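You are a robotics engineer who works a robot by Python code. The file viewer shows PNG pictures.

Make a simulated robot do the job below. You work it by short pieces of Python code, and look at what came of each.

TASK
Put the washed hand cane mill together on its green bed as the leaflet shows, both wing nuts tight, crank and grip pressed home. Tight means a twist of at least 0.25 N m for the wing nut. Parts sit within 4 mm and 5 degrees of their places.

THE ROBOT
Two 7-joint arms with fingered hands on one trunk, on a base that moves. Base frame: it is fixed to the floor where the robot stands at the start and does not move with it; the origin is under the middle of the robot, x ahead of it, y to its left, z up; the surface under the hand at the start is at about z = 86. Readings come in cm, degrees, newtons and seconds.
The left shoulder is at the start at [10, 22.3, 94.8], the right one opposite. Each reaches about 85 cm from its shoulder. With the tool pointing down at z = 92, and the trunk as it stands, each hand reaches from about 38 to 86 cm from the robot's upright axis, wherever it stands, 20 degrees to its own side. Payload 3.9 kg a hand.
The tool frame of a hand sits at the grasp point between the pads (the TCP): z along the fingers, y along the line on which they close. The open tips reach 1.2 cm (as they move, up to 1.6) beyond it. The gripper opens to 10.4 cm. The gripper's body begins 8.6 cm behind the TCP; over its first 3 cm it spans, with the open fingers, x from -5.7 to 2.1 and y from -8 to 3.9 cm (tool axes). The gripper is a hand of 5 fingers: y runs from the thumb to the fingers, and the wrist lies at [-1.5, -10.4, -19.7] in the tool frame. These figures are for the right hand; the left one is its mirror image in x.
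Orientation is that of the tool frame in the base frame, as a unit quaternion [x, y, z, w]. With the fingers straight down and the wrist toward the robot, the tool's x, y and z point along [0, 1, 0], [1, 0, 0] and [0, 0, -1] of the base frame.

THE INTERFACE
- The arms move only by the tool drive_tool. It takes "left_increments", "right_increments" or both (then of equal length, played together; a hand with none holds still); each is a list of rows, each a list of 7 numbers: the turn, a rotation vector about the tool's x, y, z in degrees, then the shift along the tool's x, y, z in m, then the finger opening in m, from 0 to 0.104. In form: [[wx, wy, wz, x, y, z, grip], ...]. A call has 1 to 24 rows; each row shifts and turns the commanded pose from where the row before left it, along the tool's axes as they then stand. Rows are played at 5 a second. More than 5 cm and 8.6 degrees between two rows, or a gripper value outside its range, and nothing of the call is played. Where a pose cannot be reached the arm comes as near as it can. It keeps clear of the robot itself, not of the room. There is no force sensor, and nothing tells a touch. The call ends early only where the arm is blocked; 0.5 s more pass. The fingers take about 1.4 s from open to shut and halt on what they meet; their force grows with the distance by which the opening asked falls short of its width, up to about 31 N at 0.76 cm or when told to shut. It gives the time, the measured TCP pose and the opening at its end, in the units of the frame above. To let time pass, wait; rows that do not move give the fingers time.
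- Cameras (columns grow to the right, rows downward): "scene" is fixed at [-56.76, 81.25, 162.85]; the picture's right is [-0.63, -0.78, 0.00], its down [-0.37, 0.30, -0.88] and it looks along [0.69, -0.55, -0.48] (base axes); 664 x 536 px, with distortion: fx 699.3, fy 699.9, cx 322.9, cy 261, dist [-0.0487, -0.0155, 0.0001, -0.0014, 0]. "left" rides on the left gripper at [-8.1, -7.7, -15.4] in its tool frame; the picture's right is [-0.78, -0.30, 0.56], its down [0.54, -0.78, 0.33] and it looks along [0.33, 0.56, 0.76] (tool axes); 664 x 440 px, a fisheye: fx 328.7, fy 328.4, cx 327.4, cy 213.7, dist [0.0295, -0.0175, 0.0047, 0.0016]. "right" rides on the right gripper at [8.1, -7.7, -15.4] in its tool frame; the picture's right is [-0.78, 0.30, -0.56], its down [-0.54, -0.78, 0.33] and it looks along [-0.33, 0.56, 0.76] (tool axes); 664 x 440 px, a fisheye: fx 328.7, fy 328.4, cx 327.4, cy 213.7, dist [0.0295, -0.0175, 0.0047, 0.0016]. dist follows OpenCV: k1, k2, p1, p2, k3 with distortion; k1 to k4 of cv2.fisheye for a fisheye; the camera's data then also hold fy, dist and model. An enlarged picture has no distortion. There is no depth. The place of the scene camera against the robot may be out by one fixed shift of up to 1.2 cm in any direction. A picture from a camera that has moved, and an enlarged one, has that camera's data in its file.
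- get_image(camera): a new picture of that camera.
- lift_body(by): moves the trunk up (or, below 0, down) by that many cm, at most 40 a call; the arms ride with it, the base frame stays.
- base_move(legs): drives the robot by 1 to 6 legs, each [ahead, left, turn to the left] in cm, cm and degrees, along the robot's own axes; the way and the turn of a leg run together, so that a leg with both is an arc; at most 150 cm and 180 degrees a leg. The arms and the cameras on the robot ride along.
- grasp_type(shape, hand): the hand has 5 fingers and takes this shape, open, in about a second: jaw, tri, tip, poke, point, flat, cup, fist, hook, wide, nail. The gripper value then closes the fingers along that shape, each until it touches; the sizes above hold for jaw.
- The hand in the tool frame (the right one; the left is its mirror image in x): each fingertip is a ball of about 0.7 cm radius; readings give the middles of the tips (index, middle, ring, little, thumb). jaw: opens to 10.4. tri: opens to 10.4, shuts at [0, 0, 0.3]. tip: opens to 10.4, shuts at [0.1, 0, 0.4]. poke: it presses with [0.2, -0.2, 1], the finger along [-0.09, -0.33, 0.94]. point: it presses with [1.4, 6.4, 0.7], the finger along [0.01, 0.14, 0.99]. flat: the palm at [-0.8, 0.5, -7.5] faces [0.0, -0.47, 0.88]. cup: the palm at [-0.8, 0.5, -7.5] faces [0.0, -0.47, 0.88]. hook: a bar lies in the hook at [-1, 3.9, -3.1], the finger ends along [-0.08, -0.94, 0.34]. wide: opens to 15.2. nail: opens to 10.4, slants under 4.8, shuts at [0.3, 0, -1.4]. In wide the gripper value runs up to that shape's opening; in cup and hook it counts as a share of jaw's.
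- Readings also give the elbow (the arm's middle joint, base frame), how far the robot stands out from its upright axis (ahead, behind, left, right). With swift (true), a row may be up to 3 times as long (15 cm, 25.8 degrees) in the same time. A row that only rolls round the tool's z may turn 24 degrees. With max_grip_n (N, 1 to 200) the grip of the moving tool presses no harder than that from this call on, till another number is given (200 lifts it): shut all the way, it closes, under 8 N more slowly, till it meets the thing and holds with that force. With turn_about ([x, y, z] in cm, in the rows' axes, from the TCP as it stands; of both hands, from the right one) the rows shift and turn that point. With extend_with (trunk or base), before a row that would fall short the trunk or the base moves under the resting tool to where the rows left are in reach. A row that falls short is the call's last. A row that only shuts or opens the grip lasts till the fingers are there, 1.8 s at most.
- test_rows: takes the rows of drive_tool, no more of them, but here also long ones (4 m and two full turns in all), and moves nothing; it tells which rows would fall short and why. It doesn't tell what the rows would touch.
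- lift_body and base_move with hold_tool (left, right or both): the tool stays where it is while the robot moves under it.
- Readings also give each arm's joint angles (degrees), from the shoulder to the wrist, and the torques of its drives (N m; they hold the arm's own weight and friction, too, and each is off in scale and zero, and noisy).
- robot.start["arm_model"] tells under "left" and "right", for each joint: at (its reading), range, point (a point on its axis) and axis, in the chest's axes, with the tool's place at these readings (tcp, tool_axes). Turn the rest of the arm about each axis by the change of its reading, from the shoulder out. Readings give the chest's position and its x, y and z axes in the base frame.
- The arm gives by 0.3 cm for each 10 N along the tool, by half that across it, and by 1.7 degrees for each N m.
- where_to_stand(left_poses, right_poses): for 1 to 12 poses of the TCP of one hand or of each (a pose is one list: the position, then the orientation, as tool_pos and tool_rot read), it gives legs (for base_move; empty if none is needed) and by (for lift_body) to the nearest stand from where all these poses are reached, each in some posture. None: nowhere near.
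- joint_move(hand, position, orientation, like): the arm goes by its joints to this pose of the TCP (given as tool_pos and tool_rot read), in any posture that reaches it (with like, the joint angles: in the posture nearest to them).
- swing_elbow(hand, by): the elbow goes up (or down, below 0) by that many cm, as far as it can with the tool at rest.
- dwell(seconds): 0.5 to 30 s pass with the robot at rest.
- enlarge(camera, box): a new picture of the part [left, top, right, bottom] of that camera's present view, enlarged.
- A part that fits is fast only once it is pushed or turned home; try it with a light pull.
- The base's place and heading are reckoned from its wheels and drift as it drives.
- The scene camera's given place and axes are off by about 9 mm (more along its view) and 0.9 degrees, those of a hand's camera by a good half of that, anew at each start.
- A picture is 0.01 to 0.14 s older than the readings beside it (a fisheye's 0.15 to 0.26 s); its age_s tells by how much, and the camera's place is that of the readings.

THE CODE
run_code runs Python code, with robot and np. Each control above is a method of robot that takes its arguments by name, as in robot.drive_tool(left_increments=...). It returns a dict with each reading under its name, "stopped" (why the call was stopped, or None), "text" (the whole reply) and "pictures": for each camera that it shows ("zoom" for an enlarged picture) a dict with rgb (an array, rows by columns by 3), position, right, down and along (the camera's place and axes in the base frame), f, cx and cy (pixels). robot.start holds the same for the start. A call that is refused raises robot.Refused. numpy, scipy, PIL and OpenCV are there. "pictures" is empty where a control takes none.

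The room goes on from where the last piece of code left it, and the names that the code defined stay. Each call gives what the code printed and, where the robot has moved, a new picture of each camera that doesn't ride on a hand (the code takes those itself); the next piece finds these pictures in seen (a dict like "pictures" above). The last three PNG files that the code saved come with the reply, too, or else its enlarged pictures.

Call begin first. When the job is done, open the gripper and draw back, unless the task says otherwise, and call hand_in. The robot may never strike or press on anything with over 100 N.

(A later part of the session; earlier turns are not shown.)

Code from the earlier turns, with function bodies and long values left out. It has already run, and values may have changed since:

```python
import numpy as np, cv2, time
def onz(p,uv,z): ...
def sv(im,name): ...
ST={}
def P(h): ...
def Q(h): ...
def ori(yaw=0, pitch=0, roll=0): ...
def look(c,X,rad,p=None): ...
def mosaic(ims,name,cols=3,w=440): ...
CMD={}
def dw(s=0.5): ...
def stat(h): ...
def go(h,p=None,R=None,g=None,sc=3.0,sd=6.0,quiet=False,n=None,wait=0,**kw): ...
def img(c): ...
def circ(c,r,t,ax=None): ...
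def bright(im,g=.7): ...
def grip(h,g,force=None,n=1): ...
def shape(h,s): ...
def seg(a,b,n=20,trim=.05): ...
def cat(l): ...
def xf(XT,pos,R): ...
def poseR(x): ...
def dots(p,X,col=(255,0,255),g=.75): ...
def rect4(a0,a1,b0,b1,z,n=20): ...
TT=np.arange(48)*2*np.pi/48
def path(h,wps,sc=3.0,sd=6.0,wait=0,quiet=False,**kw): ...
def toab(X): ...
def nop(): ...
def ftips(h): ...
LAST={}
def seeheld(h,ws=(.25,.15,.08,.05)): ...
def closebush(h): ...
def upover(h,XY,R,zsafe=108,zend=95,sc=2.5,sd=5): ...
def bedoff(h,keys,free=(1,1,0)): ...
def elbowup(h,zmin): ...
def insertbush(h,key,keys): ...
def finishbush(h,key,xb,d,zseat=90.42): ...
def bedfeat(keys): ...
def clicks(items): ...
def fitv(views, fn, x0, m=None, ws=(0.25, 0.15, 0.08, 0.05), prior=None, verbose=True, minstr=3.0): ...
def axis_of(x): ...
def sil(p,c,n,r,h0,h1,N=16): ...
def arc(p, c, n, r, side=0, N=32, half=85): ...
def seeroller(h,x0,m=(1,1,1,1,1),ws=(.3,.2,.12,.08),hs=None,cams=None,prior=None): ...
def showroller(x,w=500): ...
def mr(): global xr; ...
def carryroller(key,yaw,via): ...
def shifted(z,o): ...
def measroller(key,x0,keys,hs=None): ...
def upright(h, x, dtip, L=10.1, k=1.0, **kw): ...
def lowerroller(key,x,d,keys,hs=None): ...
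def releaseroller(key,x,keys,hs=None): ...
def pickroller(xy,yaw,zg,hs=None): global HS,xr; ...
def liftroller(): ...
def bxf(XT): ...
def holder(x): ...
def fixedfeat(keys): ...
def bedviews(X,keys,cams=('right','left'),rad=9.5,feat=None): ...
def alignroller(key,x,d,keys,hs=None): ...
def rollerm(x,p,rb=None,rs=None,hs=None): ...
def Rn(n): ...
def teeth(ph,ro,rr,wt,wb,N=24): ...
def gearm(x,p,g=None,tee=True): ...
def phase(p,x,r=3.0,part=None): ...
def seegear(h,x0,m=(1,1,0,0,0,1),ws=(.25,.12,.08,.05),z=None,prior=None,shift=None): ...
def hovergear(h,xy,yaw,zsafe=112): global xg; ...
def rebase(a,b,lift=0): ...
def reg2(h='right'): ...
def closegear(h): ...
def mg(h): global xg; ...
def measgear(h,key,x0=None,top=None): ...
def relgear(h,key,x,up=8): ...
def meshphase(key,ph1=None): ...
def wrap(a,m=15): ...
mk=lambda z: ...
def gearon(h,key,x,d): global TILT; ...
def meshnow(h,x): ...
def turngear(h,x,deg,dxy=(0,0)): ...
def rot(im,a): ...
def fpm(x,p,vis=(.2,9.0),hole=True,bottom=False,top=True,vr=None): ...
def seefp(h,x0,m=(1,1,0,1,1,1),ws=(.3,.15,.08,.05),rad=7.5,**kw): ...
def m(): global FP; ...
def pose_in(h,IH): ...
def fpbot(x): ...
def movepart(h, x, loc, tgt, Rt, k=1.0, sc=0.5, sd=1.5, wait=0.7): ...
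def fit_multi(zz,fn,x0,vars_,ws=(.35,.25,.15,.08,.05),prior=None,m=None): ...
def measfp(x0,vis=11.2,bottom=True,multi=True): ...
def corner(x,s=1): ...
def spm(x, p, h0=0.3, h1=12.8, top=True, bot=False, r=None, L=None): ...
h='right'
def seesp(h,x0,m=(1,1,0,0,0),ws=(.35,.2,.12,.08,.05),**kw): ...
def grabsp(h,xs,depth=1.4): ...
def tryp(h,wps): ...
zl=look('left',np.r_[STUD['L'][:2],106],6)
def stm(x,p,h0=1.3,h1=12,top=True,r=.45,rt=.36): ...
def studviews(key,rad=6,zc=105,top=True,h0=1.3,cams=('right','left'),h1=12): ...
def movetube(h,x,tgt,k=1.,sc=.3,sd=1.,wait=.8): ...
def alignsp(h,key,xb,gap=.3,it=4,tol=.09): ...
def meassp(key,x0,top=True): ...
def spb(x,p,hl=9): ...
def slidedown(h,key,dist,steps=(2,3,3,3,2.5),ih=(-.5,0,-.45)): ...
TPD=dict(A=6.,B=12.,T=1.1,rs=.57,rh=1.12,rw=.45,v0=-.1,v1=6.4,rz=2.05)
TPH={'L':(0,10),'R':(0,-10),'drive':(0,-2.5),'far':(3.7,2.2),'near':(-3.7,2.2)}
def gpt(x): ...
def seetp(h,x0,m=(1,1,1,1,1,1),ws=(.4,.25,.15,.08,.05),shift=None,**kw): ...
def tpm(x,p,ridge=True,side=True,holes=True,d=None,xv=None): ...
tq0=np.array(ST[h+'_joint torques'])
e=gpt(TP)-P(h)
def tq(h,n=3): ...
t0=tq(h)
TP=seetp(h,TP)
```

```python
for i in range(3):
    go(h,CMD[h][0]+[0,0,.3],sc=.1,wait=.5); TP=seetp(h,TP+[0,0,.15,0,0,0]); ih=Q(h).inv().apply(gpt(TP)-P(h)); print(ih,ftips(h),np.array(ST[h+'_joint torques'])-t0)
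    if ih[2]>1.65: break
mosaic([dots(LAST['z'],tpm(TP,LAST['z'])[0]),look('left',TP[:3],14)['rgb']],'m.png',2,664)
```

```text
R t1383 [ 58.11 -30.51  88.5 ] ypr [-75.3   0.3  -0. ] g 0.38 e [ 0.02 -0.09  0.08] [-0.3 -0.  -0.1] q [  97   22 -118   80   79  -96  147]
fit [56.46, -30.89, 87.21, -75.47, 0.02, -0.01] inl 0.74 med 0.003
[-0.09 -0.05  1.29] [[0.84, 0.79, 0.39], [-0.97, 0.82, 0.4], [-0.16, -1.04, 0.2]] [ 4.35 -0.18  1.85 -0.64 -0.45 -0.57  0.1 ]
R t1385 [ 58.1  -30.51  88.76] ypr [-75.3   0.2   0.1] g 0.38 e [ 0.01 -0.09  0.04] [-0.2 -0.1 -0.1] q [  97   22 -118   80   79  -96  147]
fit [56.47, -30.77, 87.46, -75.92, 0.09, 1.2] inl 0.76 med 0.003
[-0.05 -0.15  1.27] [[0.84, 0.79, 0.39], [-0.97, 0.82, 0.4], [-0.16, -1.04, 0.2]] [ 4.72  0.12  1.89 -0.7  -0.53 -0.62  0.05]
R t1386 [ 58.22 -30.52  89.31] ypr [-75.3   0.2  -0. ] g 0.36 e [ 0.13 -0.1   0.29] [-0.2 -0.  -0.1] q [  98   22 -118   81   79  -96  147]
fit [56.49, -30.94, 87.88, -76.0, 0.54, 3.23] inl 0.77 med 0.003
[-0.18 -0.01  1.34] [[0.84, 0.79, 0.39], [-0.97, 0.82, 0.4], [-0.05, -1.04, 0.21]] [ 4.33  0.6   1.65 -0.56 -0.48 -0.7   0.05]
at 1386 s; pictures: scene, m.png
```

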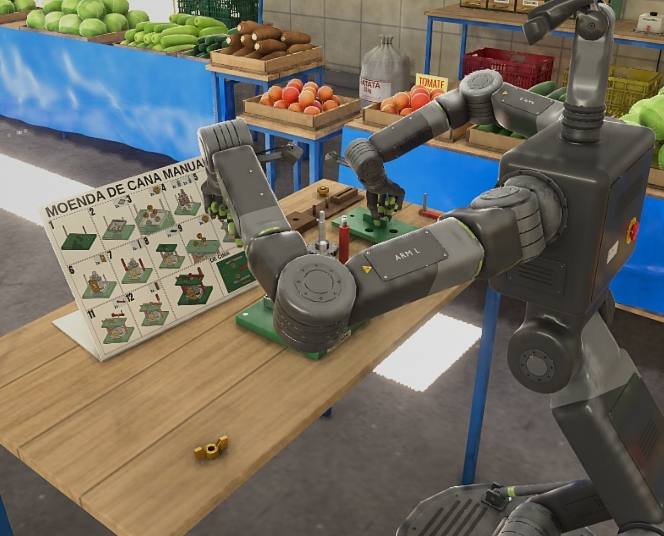

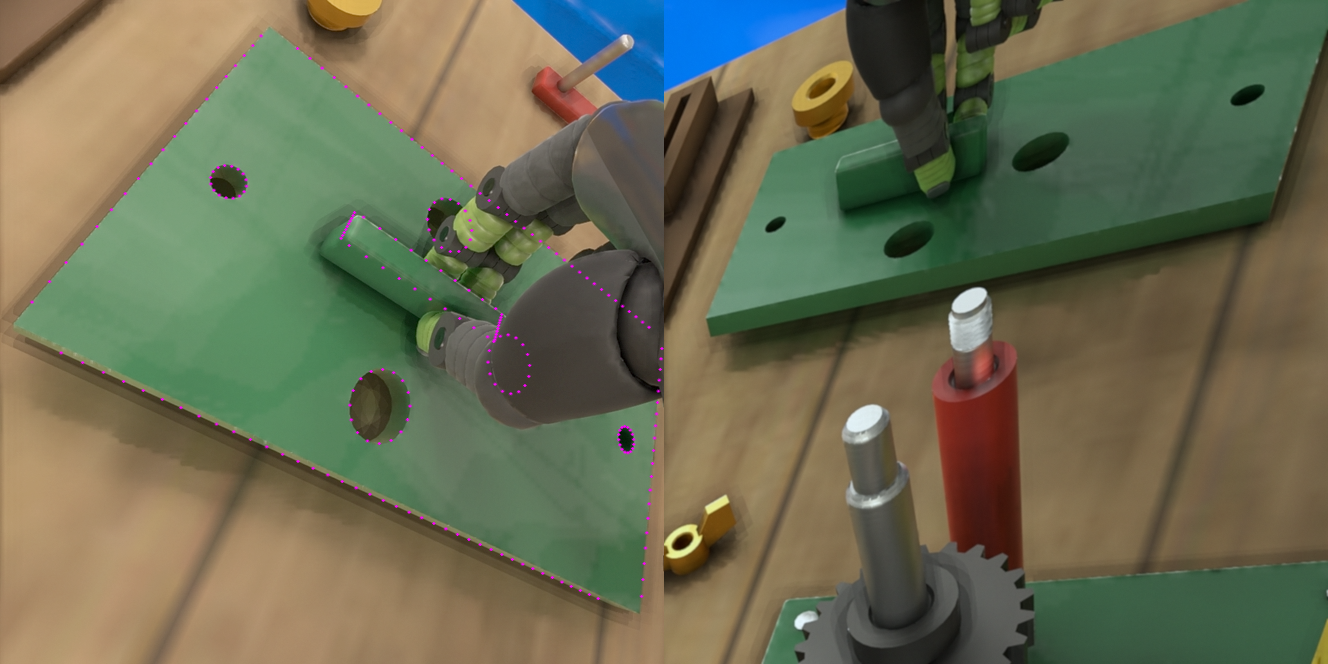

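```python
go(h,CMD[h][0]+[0,0,-.85],sc=.1,wait=.5); grip(h,.026,force=200); dw()
TP=seetp(h,np.r_[TP[:2],87.2,TP[3],0,0]); GV=np.array([0,1.1,0]); e=gpt(TP)-P(h); print(Q(h).inv().apply(e))
go(h,CMD[h][0]+[0,0,.3],sc=.2,quiet=True)
go(h,CMD[h][0]+e+[0,0,1.25],ori(TP[3]),sc=.2,wait=.6); TP=seetp(h,TP); e=gpt(TP)-P(h); print(Q(h).inv().apply(e))
go(h,CMD[h][0]+e*[.7,.7,1]+[0,0,1.25],sc=.15,wait=.6); TP=seetp(h,TP); e=gpt(TP)-P(h); print(Q(h).inv().apply(e),ftips(h))
sv(dots(LAST['z'],tpm(TP,LAST['z'])[0]),'m.png')
```

```text
R t1389 [ 58.03 -30.5   88.55] ypr [-75.3   0.3  -0. ] g 0.36 e [-0.06 -0.08  0.38] [-0.3 -0.  -0.1] q [  97   22 -118   80   79  -96  147]
fit [56.32, -30.91, 87.17, -76.49, 0.13, 0.05] inl 0.72 med 0.003
[-0.66  0.01  1.37]
R t1393 [ 57.35 -30.78  88.64] ypr [-76.8   0.3  -0. ] g 2.62 e [-0.1  -0.18  0.28] [-0.3 -0.  -0.3] q [  97   23 -118   81   79  -97  149]
fit [56.34, -30.83, 87.26, -76.55, -0.04, -0.02] inl 0.72 med 0.003
[ 0.1  -0.19  1.38]
R t1395 [ 57.56 -30.61  88.56] ypr [-76.8   0.3  -0. ] g 2.62 e [ 0.07 -0.16  0.33] [-0.3 -0.  -0.3] q [  96   22 -118   81   79  -97  149]
fit [56.46, -30.86, 87.22, -76.49, -0.08, -0.01] inl 0.73 med 0.002
[-0.03 -0.02  1.34] [[0.77, 1.92, 0.4], [-0.77, 1.95, 0.44], [0.01, -2.07, 0.26]]
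at 1395 s; pictures: scene, m.png
```

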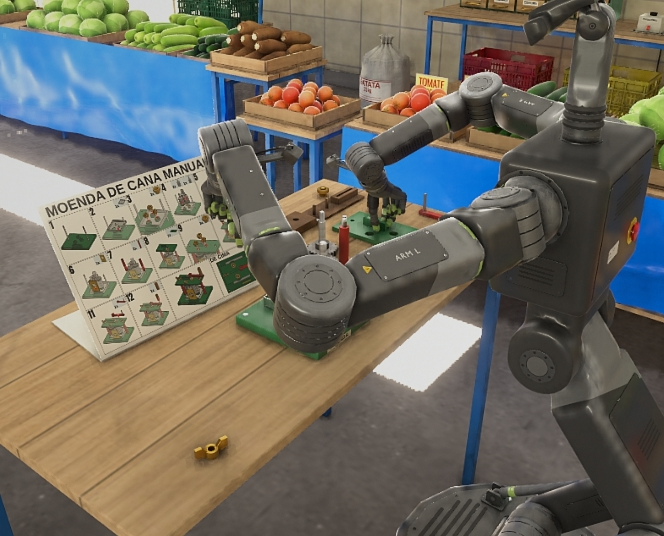

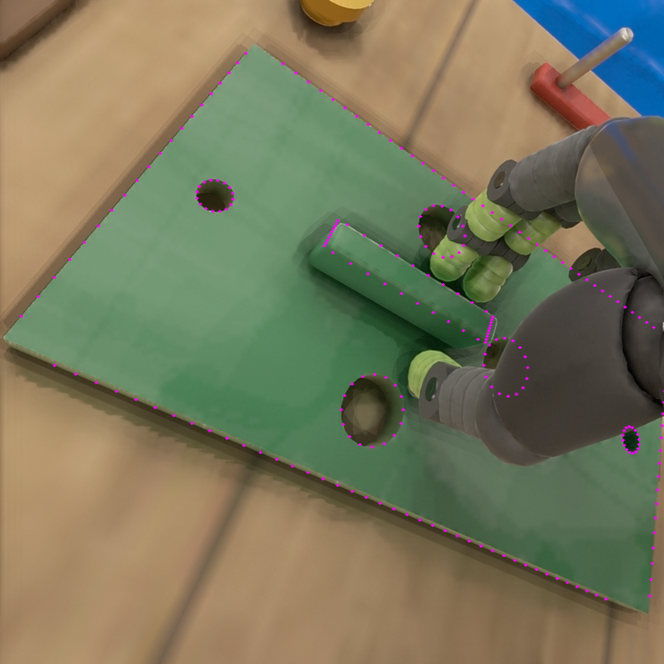

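```python
go(h,CMD[h][0]+[0,0,-.08],sc=.1,wait=.5,quiet=True)
grip(h,.008,force=6); dw(); grip(h,.0,force=200); dw(); print(ST[h+'_grip_width'],ftips(h))
TP=seetp(h,TP); print(Q(h).inv().apply(gpt(TP)-P(h)))
for i in range(4):
    go(h,CMD[h][0]+[0,0,.3],sc=.1,wait=.5); TP=seetp(h,TP+[0,0,.2,0,0,0]); ih=Q(h).inv().apply(gpt(TP)-P(h)); print(ih,ftips(h),np.array(ST[h+'_joint torques'])-t0)
    if ih[2]>1.65: break
mosaic([dots(LAST['z'],tpm(TP,LAST['z'])[0]),look('left',TP[:3],14)['rgb']],'m.png',2,664)
```

```text
0.4 [[1.06, 0.74, 0.43], [-0.67, 0.91, 0.28], [0.07, -1.0, 0.24]]
fit [56.3, -30.79, 87.26, -76.38, 0.01, -0.04] inl 0.72 med 0.003
[-0.11  0.2   1.27]
R t1400 [ 57.53 -30.56  88.53] ypr [-76.8   0.4  -0.3] g 0.39 e [ 0.04 -0.11  0.08] [-0.5  0.2 -0.3] q [  96   22 -118   81   79  -97  149]
fit [56.43, -30.85, 87.23, -76.04, 0.03, 0.11] inl 0.78 med 0.003
[-0.04  0.01  1.3 ] [[0.92, 0.83, 0.36], [-0.79, 0.92, 0.33], [0.07, -1.0, 0.24]] [ 4.23  0.4   1.51 -0.39 -0.41 -0.71  0.06]
R t1402 [ 57.54 -30.53  89.  ] ypr [-76.8   0.4  -0.2] g 0.36 e [ 0.05 -0.08  0.25] [-0.5  0.1 -0.3] q [  97   22 -118   81   79  -97  149]
fit [56.36, -30.79, 87.5, -76.39, 0.21, 1.58] inl 0.72 med 0.002
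[-0.1  -0.04  1.47] [[0.92, 0.83, 0.36], [-0.79, 0.87, 0.36], [0.07, -1.0, 0.24]] [ 4.29  0.15  1.78 -0.6  -0.5  -0.71  0.07]
R t1403 [ 57.49 -30.68  89.38] ypr [-76.8   0.2  -0.1] g 0.39 e [ 0.   -0.23  0.33] [-0.2  0.1 -0.3] q [  97   23 -117   82   79  -98  149]
fit [56.46, -30.76, 87.92, -76.23, 0.86, 3.35] inl 0.80 med 0.003
[ 0.08 -0.17  1.4 ] [[0.92, 0.83, 0.36], [-0.79, 0.87, 0.36], [0.07, -1.0, 0.24]] [ 4.99  0.41  1.98 -0.51 -0.49 -0.8   0.1 ]
R t1404 [ 57.6  -30.49  89.69] ypr [-76.8   0.2  -0.1] g 0.4 e [ 0.11 -0.04  0.34] [-0.2  0.1 -0.3] q [  97   23 -117   82   80  -98  149]
fit [56.39, -30.63, 88.13, -76.39, 0.74, 4.7] inl 0.78 med 0.003
[-0.11 -0.16  1.47] [[0.8, 0.78, 0.37], [-0.79, 0.87, 0.36], [0.07, -1.0, 0.24]] [ 4.48  0.33  2.05 -0.58 -0.48 -0.78  0.05]
at 1404 s; pictures: scene, m.png
```

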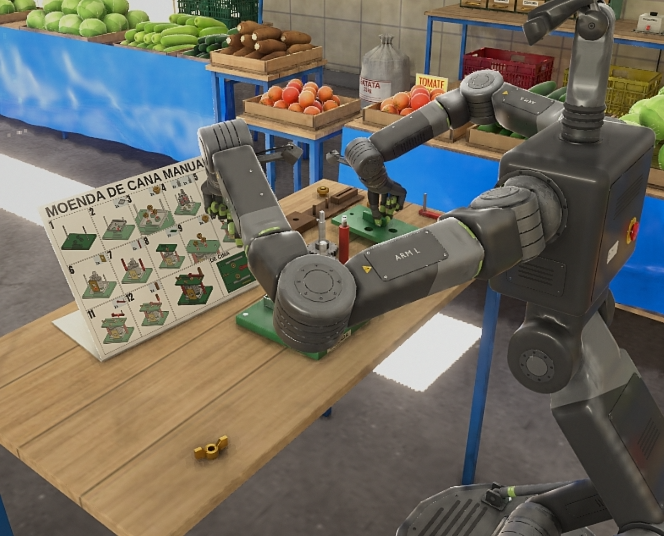

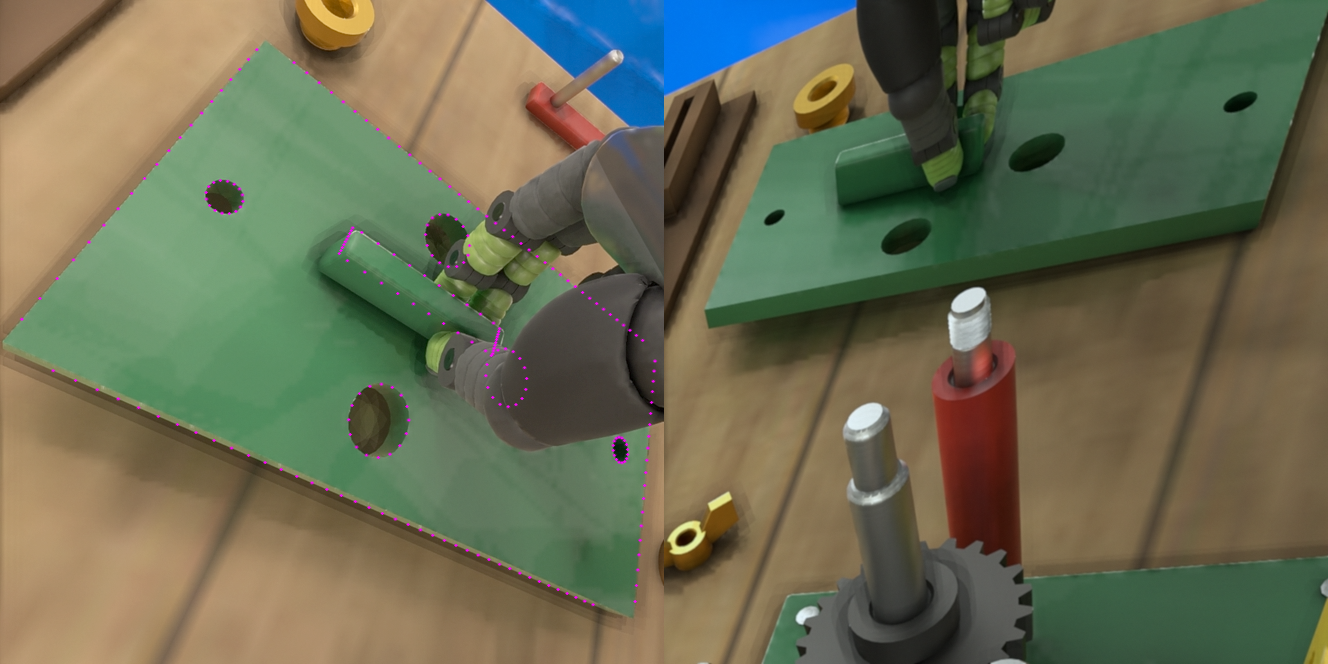

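```python
go(h,CMD[h][0]+[0,0,-1.05],sc=.12,wait=.5); grip(h,.026,force=200); dw()
go(h,CMD[h][0]+[0,0,5],sc=1,wait=.5); TP=seetp(h,np.r_[TP[:2],87.2,TP[3],0,0])
GV=np.array([0,3.22,0]); G=gpt(TP); R=ori(TP[3]+90)
path(h,[(np.r_[G[:2],100],CMD[h][1]),(np.r_[G[:2],100],R)],wait=.5); grip(h,.084); dw()
go(h,np.r_[G[:2],91.5],R,sc=1.5,wait=.6)
def seetp(h,x0,m=(1,1,1,1,1,1),ws=(.4,.25,.15,.08,.05),shift=None,c=(0,-1,0),rad=11,**kw):
    z=look(h,x0[:3]+poseR(x0).apply(c),rad); 
    if shift is not None: z=shifted(z,shift)
    LAST['z']=z; x0=np.array(x0)
    return fitv([z],lambda x,p:tpm(x,p,xv=x0,ridge=False,**kw),x0,m,ws=ws,prior=[.4,.4,.3,2,2,2])
TP=seetp(h,TP); e=gpt(TP)-P(h); print(Q(h).inv().apply(e),ftips(h))
mosaic([dots(LAST['z'],tpm(TP,LAST['z'])[0]),look('left',TP[:3]+[0,0,3],14)['rgb']],'m.png',2,664)
```

```text
R t1407 [ 57.56 -30.51  88.55] ypr [-76.8   0.3  -0.3] g 0.44 e [ 0.07 -0.06  0.25] [-0.4  0.2 -0.3] q [  96   22 -117   81   79  -97  149]
R t1411 [ 57.63 -30.43  93.72] ypr [-76.8   0.3  -0.2] g 2.77 e [0.14 0.02 0.42] [-0.4  0.1 -0.3] q [ 102   23 -116   83   83 -101  147]
fit [56.3, -30.65, 87.18, -76.96, 0.06, 0.08] inl 0.67 med 0.002
R t1416 [ 59.41 -30.   100.49] ypr [12.7  0.1 -0.3] g 2.77 e [-0.03 -0.08  0.49] [-0.2 -0.1 -0.3] q [ 113   48 -117  106   66  -58   68]
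R t1420 [ 59.32 -30.27  91.76] ypr [12.7  0.1 -0.3] g 8.31 e [-0.12 -0.35  0.26] [-0.2 -0.1 -0.4] q [ 104   47 -120  104   54  -52   76]
fit [56.42, -30.77, 87.13, -76.93, -0.08, 0.0] inl 0.75 med 0.004
[0.19 0.28 4.62] [[0.93, 4.91, 0.39], [-0.92, 4.87, 0.35], [0.01, -5.05, 0.33]]
at 1420 s; pictures: scene, m.png
```

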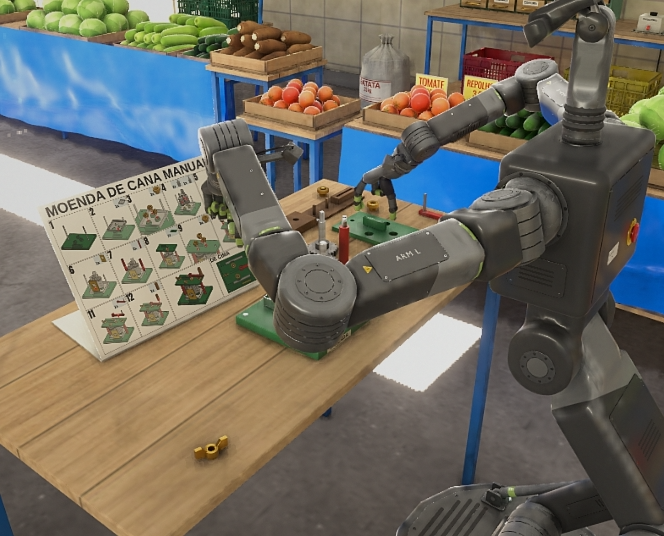

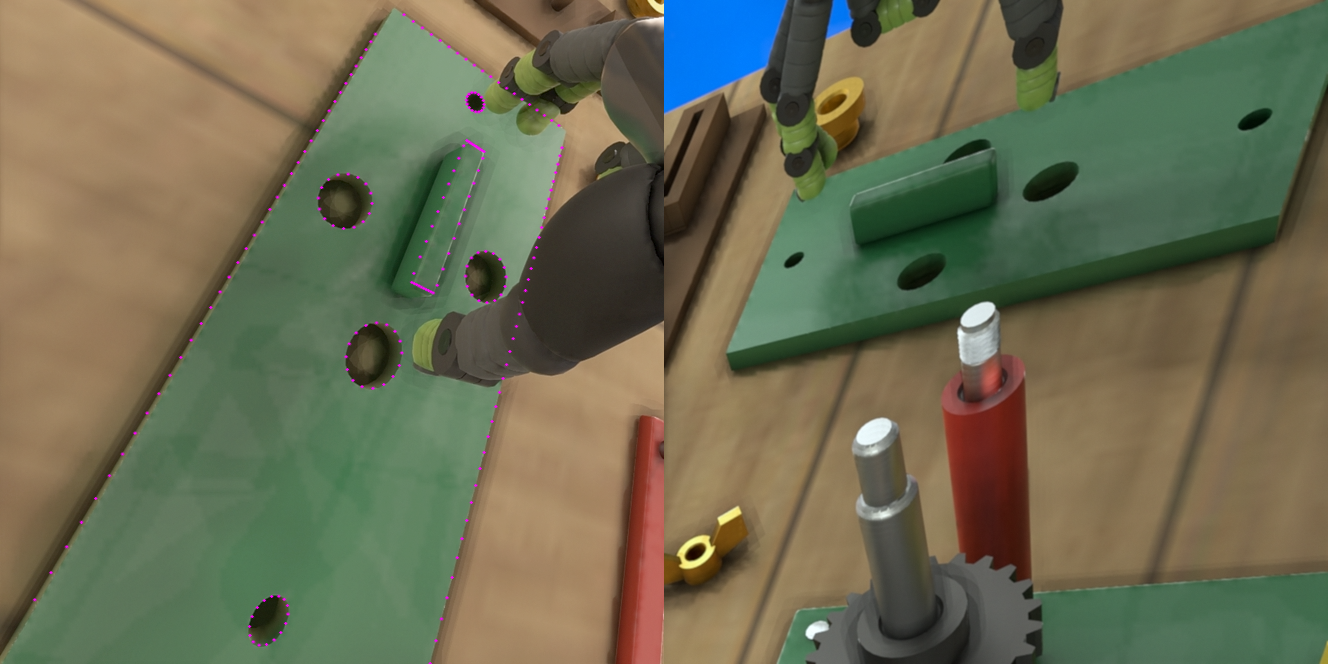

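```python
grip(h,.078); dw()
go(h,CMD[h][0]+e+[0,0,2.4],ori(TP[3]+90.2),sc=.5,wait=.6); TP=seetp(h,TP); e=gpt(TP)-P(h); print(Q(h).inv().apply(e))
go(h,CMD[h][0]+e*[.7,.7,1]+[0,0,1.35],sc=.2,wait=.6); TP=seetp(h,TP); e=gpt(TP)-P(h); print(Q(h).inv().apply(e),ftips(h))
if np.linalg.norm(e[:2])>.12 or abs(e[2]+1.28)>.1:
    go(h,CMD[h][0]+e*[.7,.7,.8]+[0,0,1.28*.8],sc=.1,wait=.6); TP=seetp(h,TP); e=gpt(TP)-P(h); print(Q(h).inv().apply(e),ftips(h))
t0=tq(h,2)
grip(h,.058,force=6); dw(); print(ST[h+'_grip_width'],ftips(h))
grip(h,.045,force=200); dw(); print(ST[h+'_grip_width'],ftips(h))
TP=seetp(h,TP); print(Q(h).inv().apply(gpt(TP)-P(h)))
mosaic([dots(LAST['z'],tpm(TP,LAST['z'])[0]),look('left',TP[:3]+[2,0,3],11)['rgb']],'m.png',2,664)
```

```text
R t1423 [ 59.74 -29.84  89.48] ypr [13.1  0.1 -0.3] g 7.94 e [ 0.06 -0.14  0.21] [-0.2 -0.1 -0.2] q [ 101   46 -120  102   51  -50   77]
fit [56.41, -30.64, 87.16, -76.9, -0.03, 0.01] inl 0.56 med 0.004
[-0.02 -0.21  2.32]
R t1425 [ 59.65 -29.78  88.49] ypr [13.1  0.1 -0.3] g 7.94 e [ 0.1  -0.04  0.18] [-0.2 -0.1 -0.2] q [ 100   46 -120  102   50  -50   78]
fit [56.38, -30.68, 87.13, -76.96, -0.13, -0.01] inl 0.54 med 0.003
[-0.13 -0.17  1.36] [[0.9, 4.55, 0.4], [-0.82, 4.64, 0.33], [0.01, -4.7, 0.35]]
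R t1426 [ 59.42 -30.09  88.56] ypr [13.1  0.1 -0.3] g 7.94 e [-0.02 -0.23  0.32] [-0.2 -0.1 -0.2] q [ 100   46 -120  102   50  -50   78]
fit [56.37, -30.75, 87.18, -76.89, -0.05, -0.08] inl 0.56 med 0.004
[0.06 0.09 1.38] [[0.9, 4.55, 0.4], [-0.82, 4.64, 0.33], [0.01, -4.7, 0.35]]
5.99 [[0.88, 3.42, 0.49], [-0.86, 3.78, 0.44], [0.02, -3.91, 0.31]]
2.64 [[1.05, 1.98, 0.4], [-1.08, 1.99, 0.33], [-0.06, -2.01, 0.27]]
fit [56.44, -30.85, 87.34, -74.31, 1.17, -0.14] inl 0.25 med 0.002
[-0.12  0.22  1.11]
at 1431 s; pictures: scene, m.png
```

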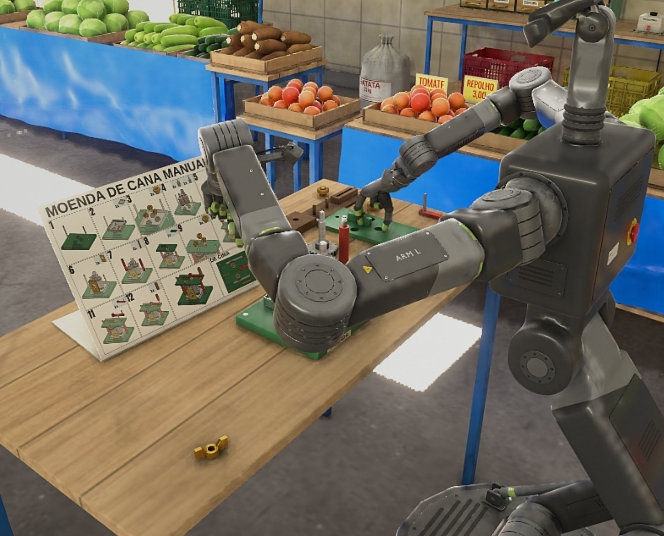

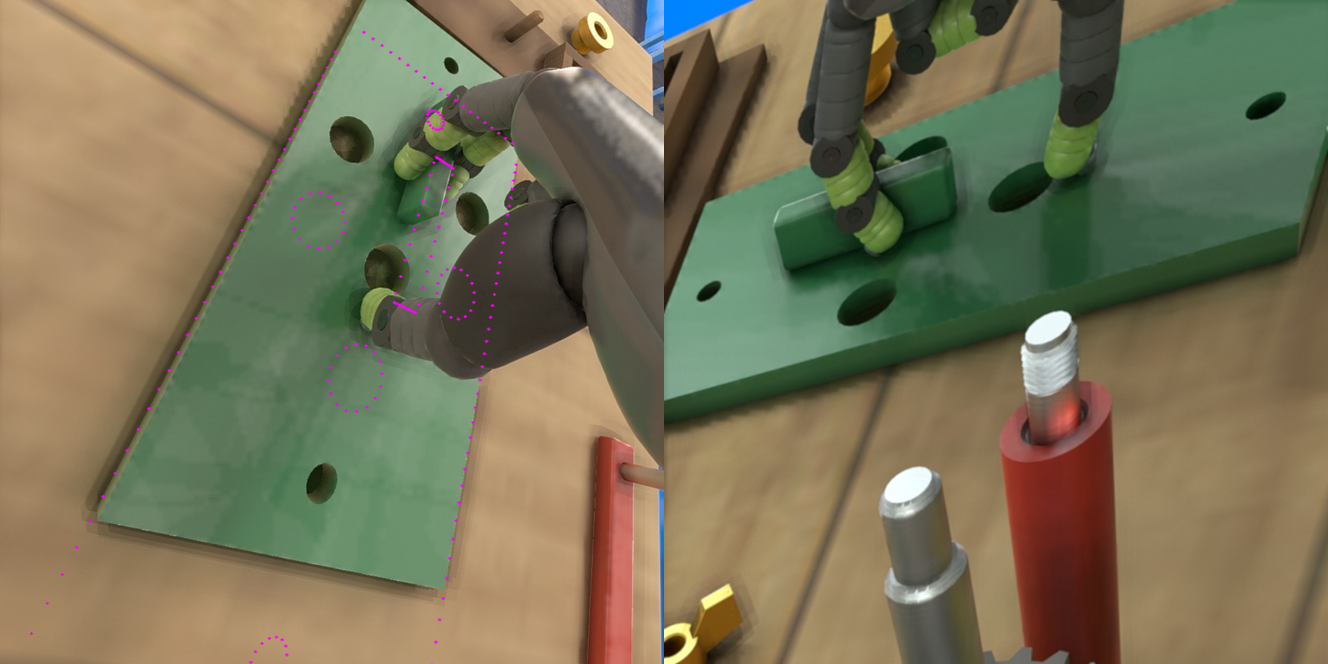

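```python
go(h,CMD[h][0]+[0,0,2.5],sc=.3,wait=.5); grip(h,.04); go(h,CMD[h][0]+[0,0,10],sc=1.5,wait=.6)
p=img(h); z=look(h,[64,-30,87],17,p); mosaic([bright(p['rgb']),bright(z['rgb'])],'m.png',2,664)
```

```text
R t1434 [ 59.47 -29.98  90.8 ] ypr [13.2 -0.2  0.1] g 4.51 e [ 0.02 -0.12  0.06] [ 0.1  0.3 -0.1] q [ 105   46 -122  104   55  -51   76]
R t1438 [ 59.41 -30.07 101.09] ypr [13.2 -0.1  0.1] g 3.81 e [-0.03 -0.21  0.35] [ 0.1  0.1 -0.1] q [ 116   48 -117  106   69  -58   66]
at 1438 s; pictures: scene, m.png
```

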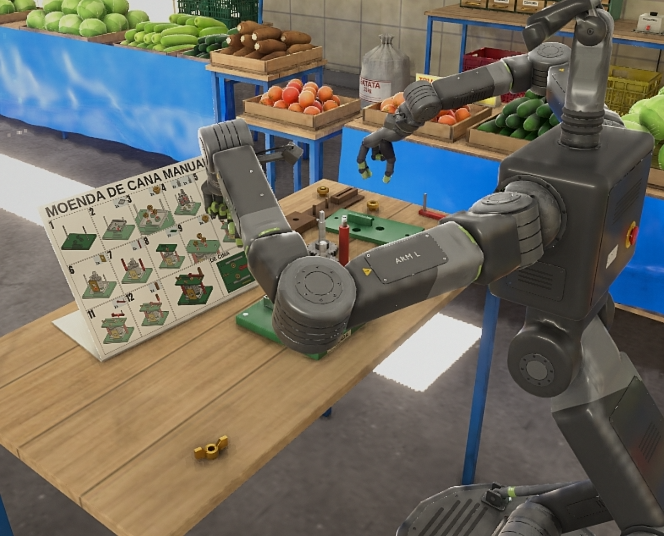

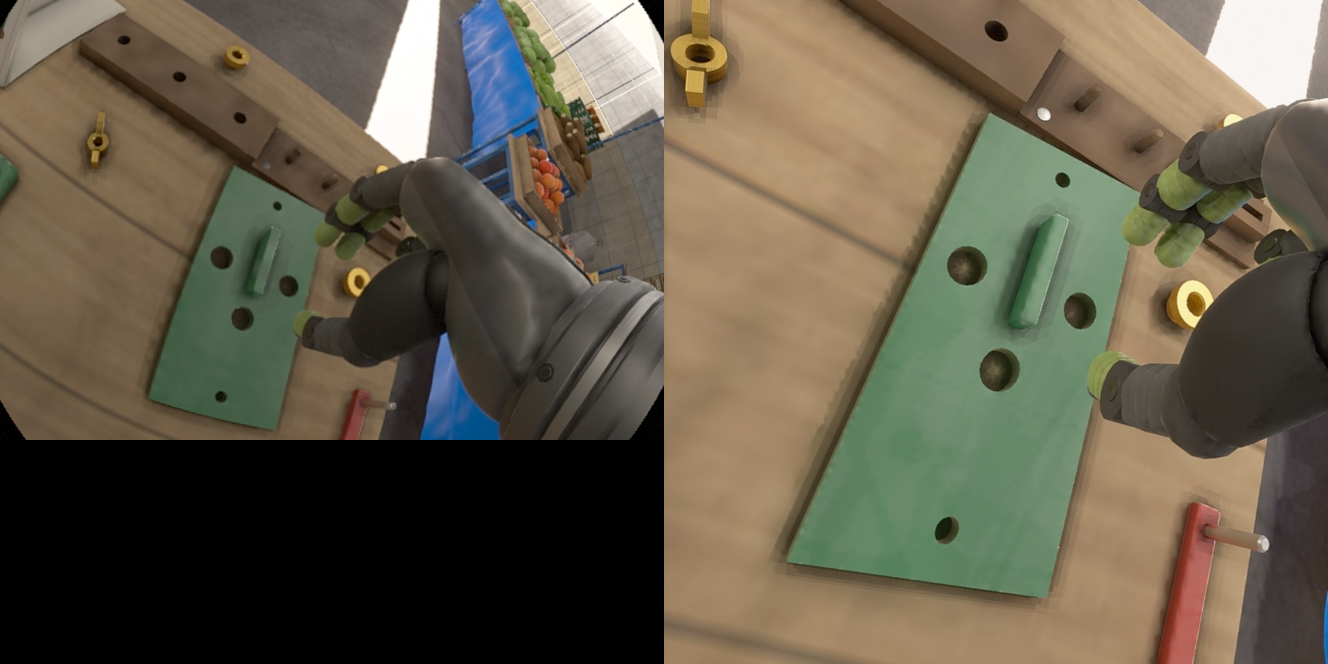

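```python
z=LAST['z']=z
a=onz(z,(999-664,369),87.15); b=onz(z,(946-664,530),87.15); c=onz(z,(1062-664,180),87.15); u=c-b; print(a,b,c)
TP=np.r_[(b+c)/2,np.degrees(np.arctan2(u[1],u[0]))-90,0,0]; TP=seetp(h,TP,c=(0,0,0),rad=14); print(toab(TP[:3]), onz(z,(1043-664,114),87.2))
shape(h,'tip'); grip(h,.078,force=200); dw(); print(np.array(ST[h+'_fingertips']))
grip(h,.062); dw(); print(np.array(ST[h+'_fingertips']))
zl=look('left',P(h)+[0,0,2],9)
mosaic([dots(LAST['z'],tpm(TP,LAST['z'])[0]),img(h)['rgb']]+([zl['rgb']] if zl else []),'m.png',3,520)
```

```text
[ 58.22 -30.73  87.15] [ 51.2  -33.41  87.15] [ 69.89 -26.34  87.15]
fit [60.57, -29.89, 87.17, -69.28, 0.09, 0.01] inl 0.92 med 0.004
[ 51.49 -43.71  87.17] [ 72.61 -22.37  87.2 ]
[[-0.02  4.59  0.35]
 [-0.9  -0.48 -4.73]
 [-2.54 -0.68 -5.43]
 [-3.61 -0.79 -6.12]
 [ 0.   -4.71  0.28]]
[[-0.02  3.82  0.4 ]
 [-0.9  -0.48 -4.73]
 [-2.53 -0.63 -5.65]
 [-3.61 -0.79 -6.12]
 [-0.05 -3.95  0.26]]
at 1442 s; pictures: scene, m.png
```

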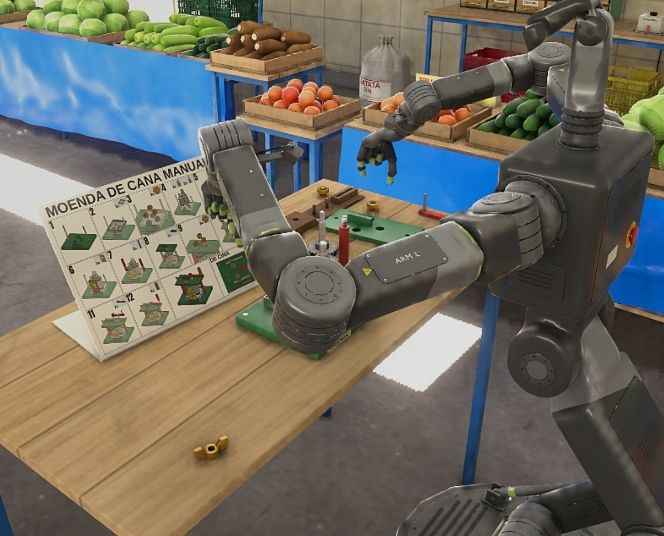

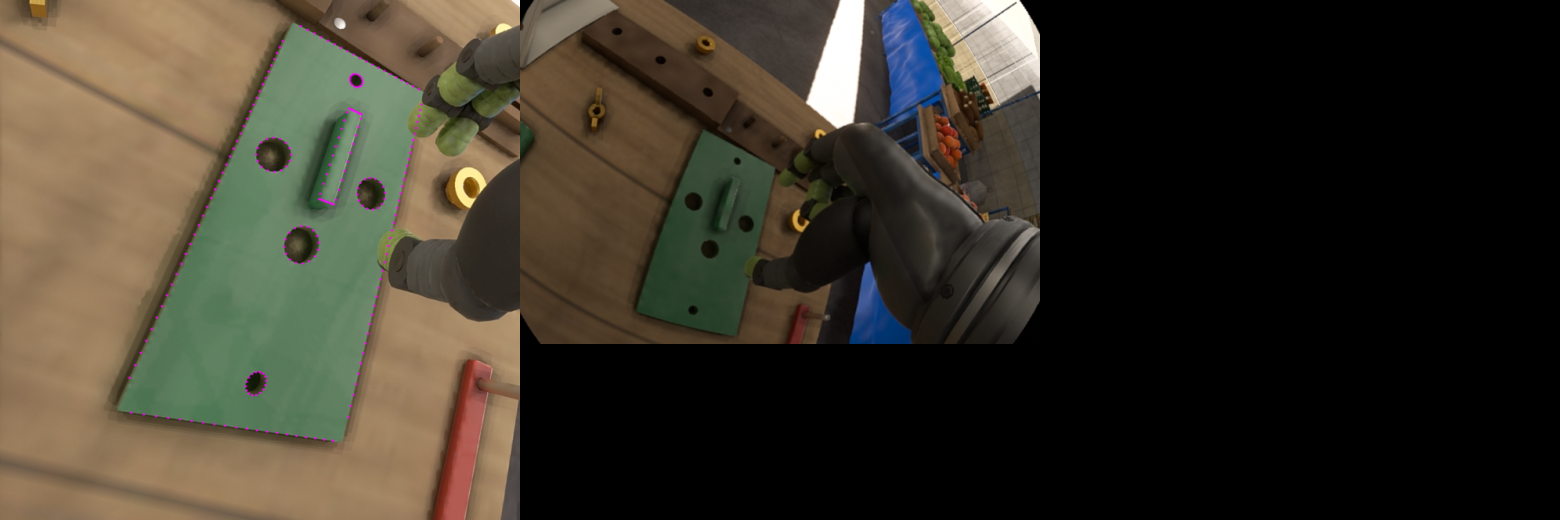

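```python
grip(h,.078); G=gpt(TP); R=ori(TP[3]+90)
go(h,np.r_[G[:2],91],R,sc=1.5,wait=.6); TP=seetp(h,TP); e=gpt(TP)-P(h); print(Q(h).inv().apply(e))
go(h,CMD[h][0]+e+[0,0,1.7],ori(TP[3]+90.2),sc=.4,wait=.6)
for i in range(4):
    TP=seetp(h,TP); e=gpt(TP)-P(h); print(Q(h).inv().apply(e))
    if abs(Q(h).inv().apply(e)[0])<.08 and abs(e[2]+1.28)<.12: break
    go(h,CMD[h][0]+e*[.7,.7,.9]+[0,0,1.28*.9],sc=.12,wait=.6,quiet=True)
t0=tq(h,2)
for g,f in [(.061,5),(.058,10),(.057,16)]:
    grip(h,g,force=f); dw(); print(f,ST[h+'_grip_width'],ftips(h))
TP=seetp(h,TP); print(Q(h).inv().apply(gpt(TP)-P(h)))
mosaic([dots(LAST['z'],tpm(TP,LAST['z'])[0]),look('left',TP[:3]+[-2,0,2],12)['rgb']],'m.png',2,664)
```

```text
R t1445 [ 63.64 -28.61  91.34] ypr [20.4 -0.1 -0.1] g 7.83 e [0.06 0.14 0.34] [-0.1  0.1 -0.3] q [ 104   43 -121   93   64  -43   60]
fit [60.66, -29.95, 87.17, -69.33, -0.01, -0.01] inl 0.71 med 0.004
[-0.2  -0.04  4.17]
R t1448 [ 63.54 -29.03  88.92] ypr [20.9 -0.3 -0. ] g 7.83 e [-0.06 -0.07  0.39] [-0.1  0.2 -0. ] q [ 101   43 -121   92   61  -41   61]
fit [60.56, -29.94, 87.25, -69.2, -0.06, 0.07] inl 0.64 med 0.003
[0.2  0.11 1.67]
fit [60.58, -29.8, 87.13, -69.33, -0.01, 0.02] inl 0.61 med 0.004
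[0.24 0.07 1.2 ]
fit [60.6, -29.96, 87.2, -69.31, -0.11, 0.08] inl 0.62 med 0.004
[-0.01 -0.01  1.27]
5 6.39 [[-0.04, 3.63, 0.48], [-0.93, -0.4, -5.67], [0.02, -4.17, 0.28]]
10 6.26 [[0.02, 3.55, 0.4], [-0.87, -0.33, -5.83], [-0.03, -3.93, 0.33]]
16 6.1 [[0.02, 3.55, 0.4], [-0.87, -0.33, -5.83], [-0.03, -3.93, 0.33]]
fit [60.6, -29.96, 87.22, -69.32, -0.0, 0.02] inl 0.61 med 0.003
[-0.01 -0.02  1.25]
at 1456 s; pictures: scene, m.png
```

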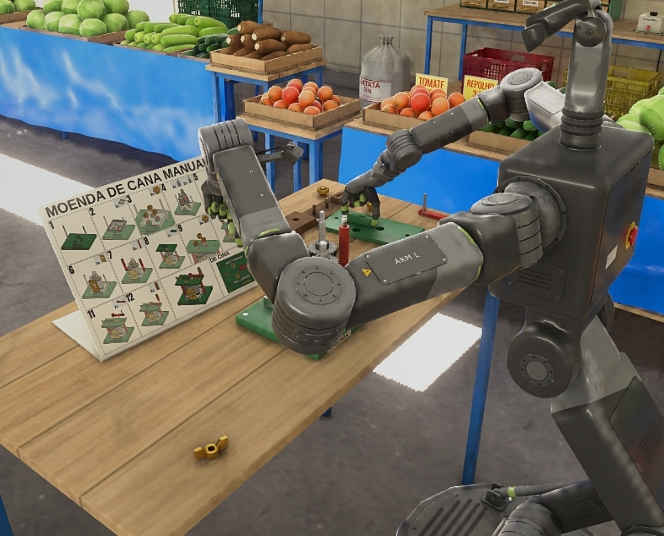

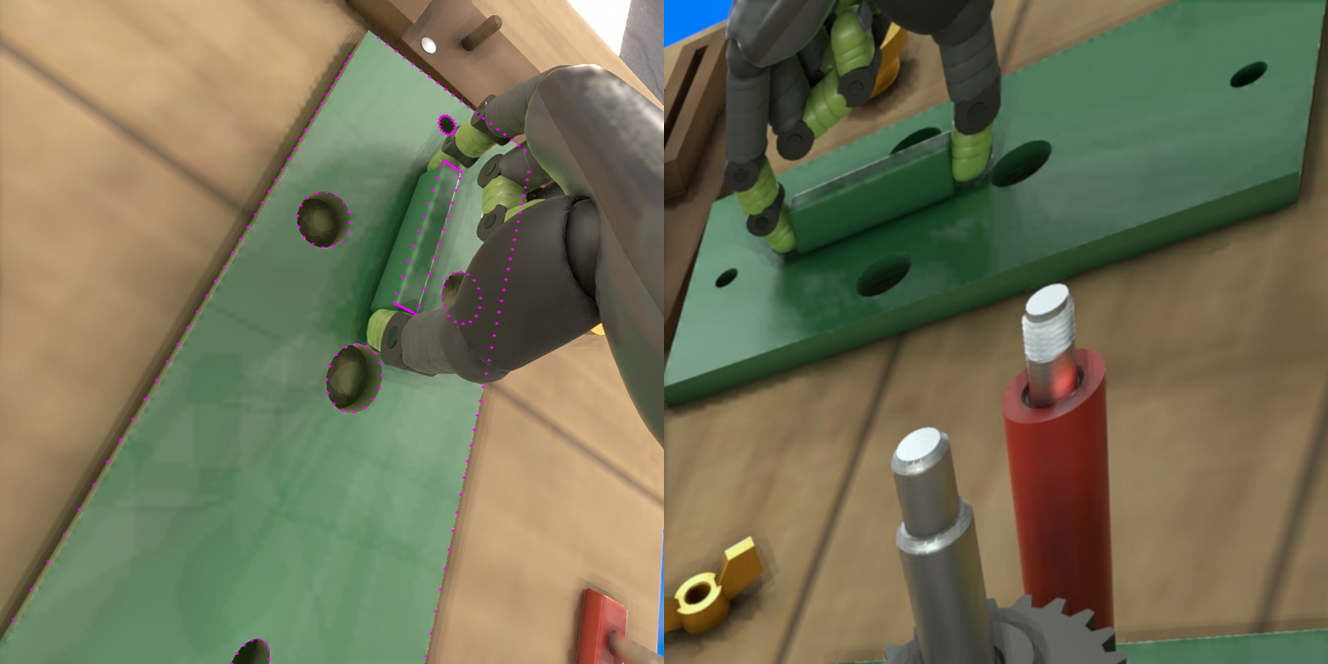

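```python
for g,f in [(.053,23),(.050,30)]:
    grip(h,g,force=f); dw(); print(f,ST[h+'_grip_width'],ftips(h))
TP=seetp(h,TP); print(Q(h).inv().apply(gpt(TP)-P(h)))
for i in range(4):
    go(h,CMD[h][0]+[-.05,0,.3],sc=.1,wait=.5); TP=seetp(h,TP+[0,0,.2,0,0,0]); ih=Q(h).inv().apply(gpt(TP)-P(h)); print(ih,ftips(h),np.array(ST[h+'_joint torques'])-t0)
    if ih[2]>1.65: break
mosaic([dots(LAST['z'],tpm(TP,LAST['z'])[0]),look('left',TP[:3]+[-2,0,2],12)['rgb']],'m.png',2,664)
```

```text
23 5.92 [[0.19, 3.58, 0.49], [-0.87, -0.33, -5.83], [-0.03, -3.93, 0.33]]
30 5.7 [[0.05, 3.55, 0.41], [-0.87, -0.33, -5.83], [-0.05, -4.04, 0.35]]
fit [60.58, -29.92, 87.2, -69.69, -0.06, 0.03] inl 0.61 med 0.003
[ 0.11 -0.13  1.33]
R t1460 [ 63.51 -28.81  88.48] ypr [20.7 -0.2 -0.1] g 5.56 e [-0.05 -0.18 -0.07] [-0.2  0.1 -0.2] q [ 101   42 -120   92   61  -41   61]
fit [60.51, -30.1, 87.19, -69.9, -0.04, -0.01] inl 0.61 med 0.003
[-0.18 -0.04  1.29] [[-0.07, 3.63, 0.36], [-0.87, -0.33, -5.83], [-0.05, -4.0, 0.27]] [ 3.71  0.02  2.83 -0.56 -0.36  0.39  0.05]
R t1462 [ 63.61 -28.98  88.8 ] ypr [20.9  0.1 -0.1] g 5.51 e [ 0.1  -0.35 -0.05] [-0.1 -0.1 -0. ] q [ 101   43 -120   92   61  -41   61]
fit [60.61, -30.22, 87.33, -68.57, -0.01, 0.93] inl 0.64 med 0.004
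[-0.06 -0.03  1.42] [[-0.09, 3.48, 0.38], [-0.87, -0.33, -5.83], [-0.05, -4.0, 0.27]] [ 4.88 -0.56  3.17 -0.76 -0.21  0.37  0.04]
R t1464 [ 63.53 -28.91  88.87] ypr [20.9  0.2 -0.1] g 5.62 e [ 0.07 -0.28 -0.28] [-0.  -0.3 -0. ] q [ 101   43 -120   92   60  -41   61]
fit [60.46, -29.79, 87.54, -68.93, 0.09, 1.63] inl 0.61 med 0.003
[0.28 0.03 1.24] [[0.0, 3.53, 0.37], [-0.87, -0.33, -5.83], [-0.07, -4.01, 0.32]] [ 4.51  0.17  3.37 -0.33 -0.35  0.4   0.08]
R t1466 [ 63.54 -28.75  89.33] ypr [20.9  0.2 -0.1] g 5.59 e [ 0.13 -0.12 -0.12] [-0.  -0.3 -0. ] q [ 101   43 -120   93   61  -42   61]
fit [60.38, -29.67, 87.83, -71.2, -1.33, 2.25] inl 0.63 med 0.004
[ 0.16 -0.08  1.37] [[0.12, 3.45, 0.38], [-0.87, -0.33, -5.83], [0.1, -4.05, 0.41]] [ 4.7  -0.24  3.61 -0.59 -0.27  0.45  0.08]
at 1466 s; pictures: scene, m.png
```

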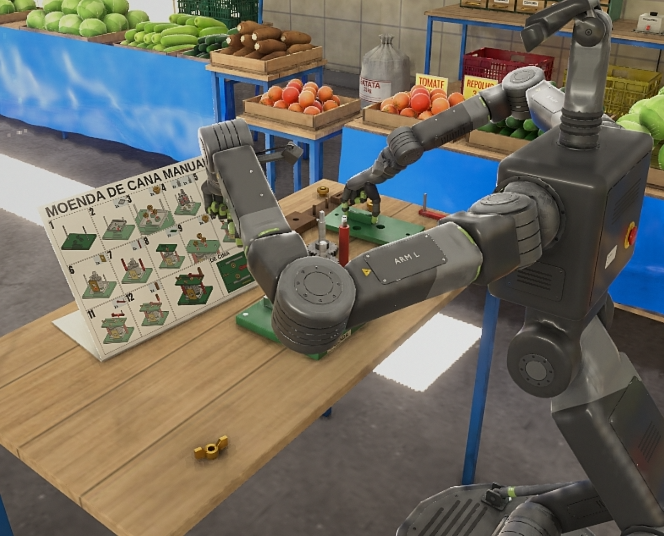

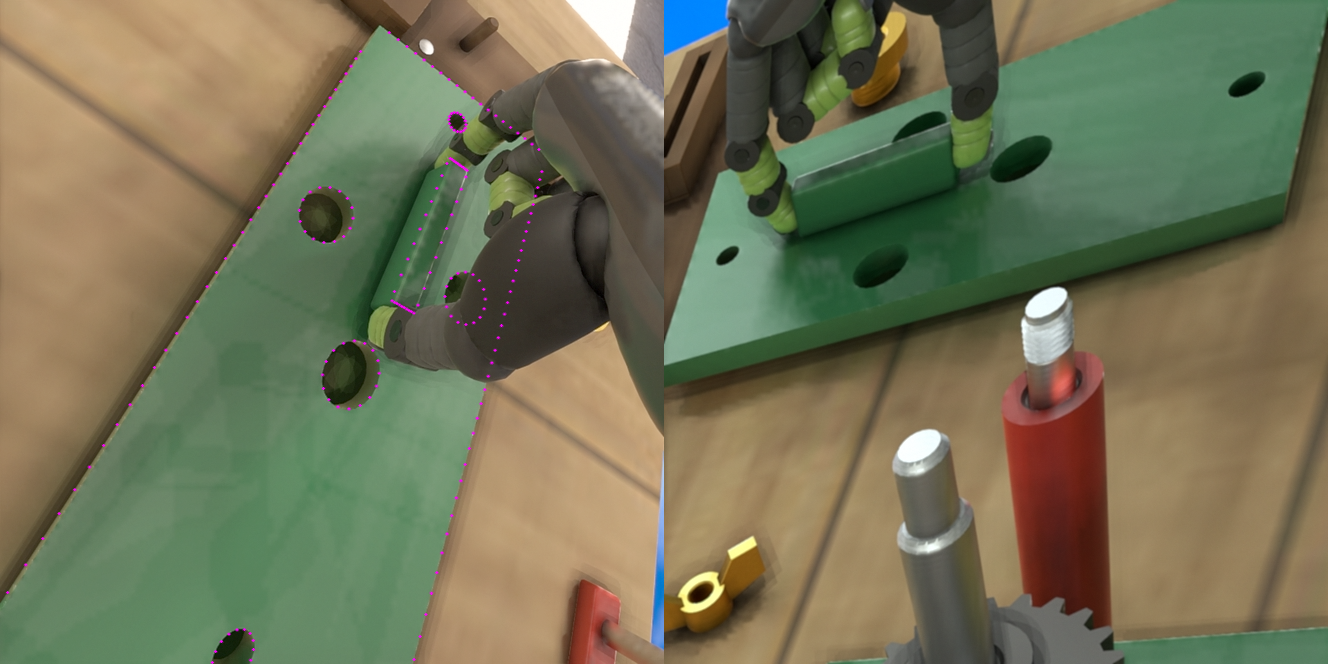

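```python
def tpstate(h):
    global TP
    TP=seetp(h,TP); ih=Q(h).inv().apply(TP[:3]+poseR(TP).apply([0,0,0])-P(h)); i2=Q(h).inv().apply(TP[:3]+poseR(TP).apply([0,6.5,0])-P(h))
    print('   t',ST['time_s'],'thumb end',ih,'finger end',i2,ST[h+'_grip_width'],ftips(h)[0],ftips(h)[2]); return ih
go(h,CMD[h][0]+[-.2,0,.5],sc=.1,wait=.5); TP[2]+=.5
for i in range(5):
    ih=tpstate(h); dw(1.5) if dw.__code__.co_argcount else [dw() for k in range(3)]
    if ih[2]>1.9: break
mosaic([dots(LAST['z'],tpm(TP,LAST['z'])[0]),look('left',TP[:3]+[-2,0,2],12)['rgb']],'m.png',2,664)
```

```text
R t1469 [ 63.35 -28.93  90.29] ypr [20.9 -0.1  0.1] g 5.58 e [ 0.14 -0.3   0.34] [ 0.1  0.1 -0. ] q [ 102   44 -120   94   62  -42   60]
fit [60.09, -29.87, 88.7, -69.2, -2.61, 1.44] inl 0.35 med 0.013
   t 1468.8 thumb end [ 0.27 -3.39  1.6 ] finger end [0.28 3.11 1.43] 5.58 [0.12, 3.45, 0.38] [-0.04, -4.02, 0.34]
fit [60.14, -29.99, 88.59, -68.4, -1.56, 1.89] inl 0.63 med 0.003
   t 1470.2 thumb end [ 0.15 -3.38  1.7 ] finger end [0.24 3.12 1.48] 5.58 [0.12, 3.45, 0.38] [-0.04, -4.02, 0.34]
fit [60.06, -29.79, 88.58, -72.3, -0.9, 2.22] inl 0.60 med 0.004
   t 1471.8 thumb end [ 0.36 -3.38  1.71] finger end [0.01 3.11 1.45] 5.46 [-0.21, 3.51, 0.4] [0.2, -4.07, 0.3]
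fit [60.13, -29.95, 88.57, -68.67, -0.9, 2.06] inl 0.64 med 0.003
   t 1473.2 thumb end [ 0.18 -3.36  1.72] finger end [0.24 3.13 1.48] 5.51 [-0.06, 3.46, 0.39] [0.03, -4.04, 0.33]
fit [60.2, -30.11, 88.58, -66.0, -1.34, 1.92] inl 0.67 med 0.003
   t 1474.8 thumb end [ 0.01 -3.35  1.71] finger end [0.37 3.13 1.48] 5.52 [-0.06, 3.46, 0.39] [-0.12, -3.97, 0.33]
at 1476 s; pictures: scene, m.png
```

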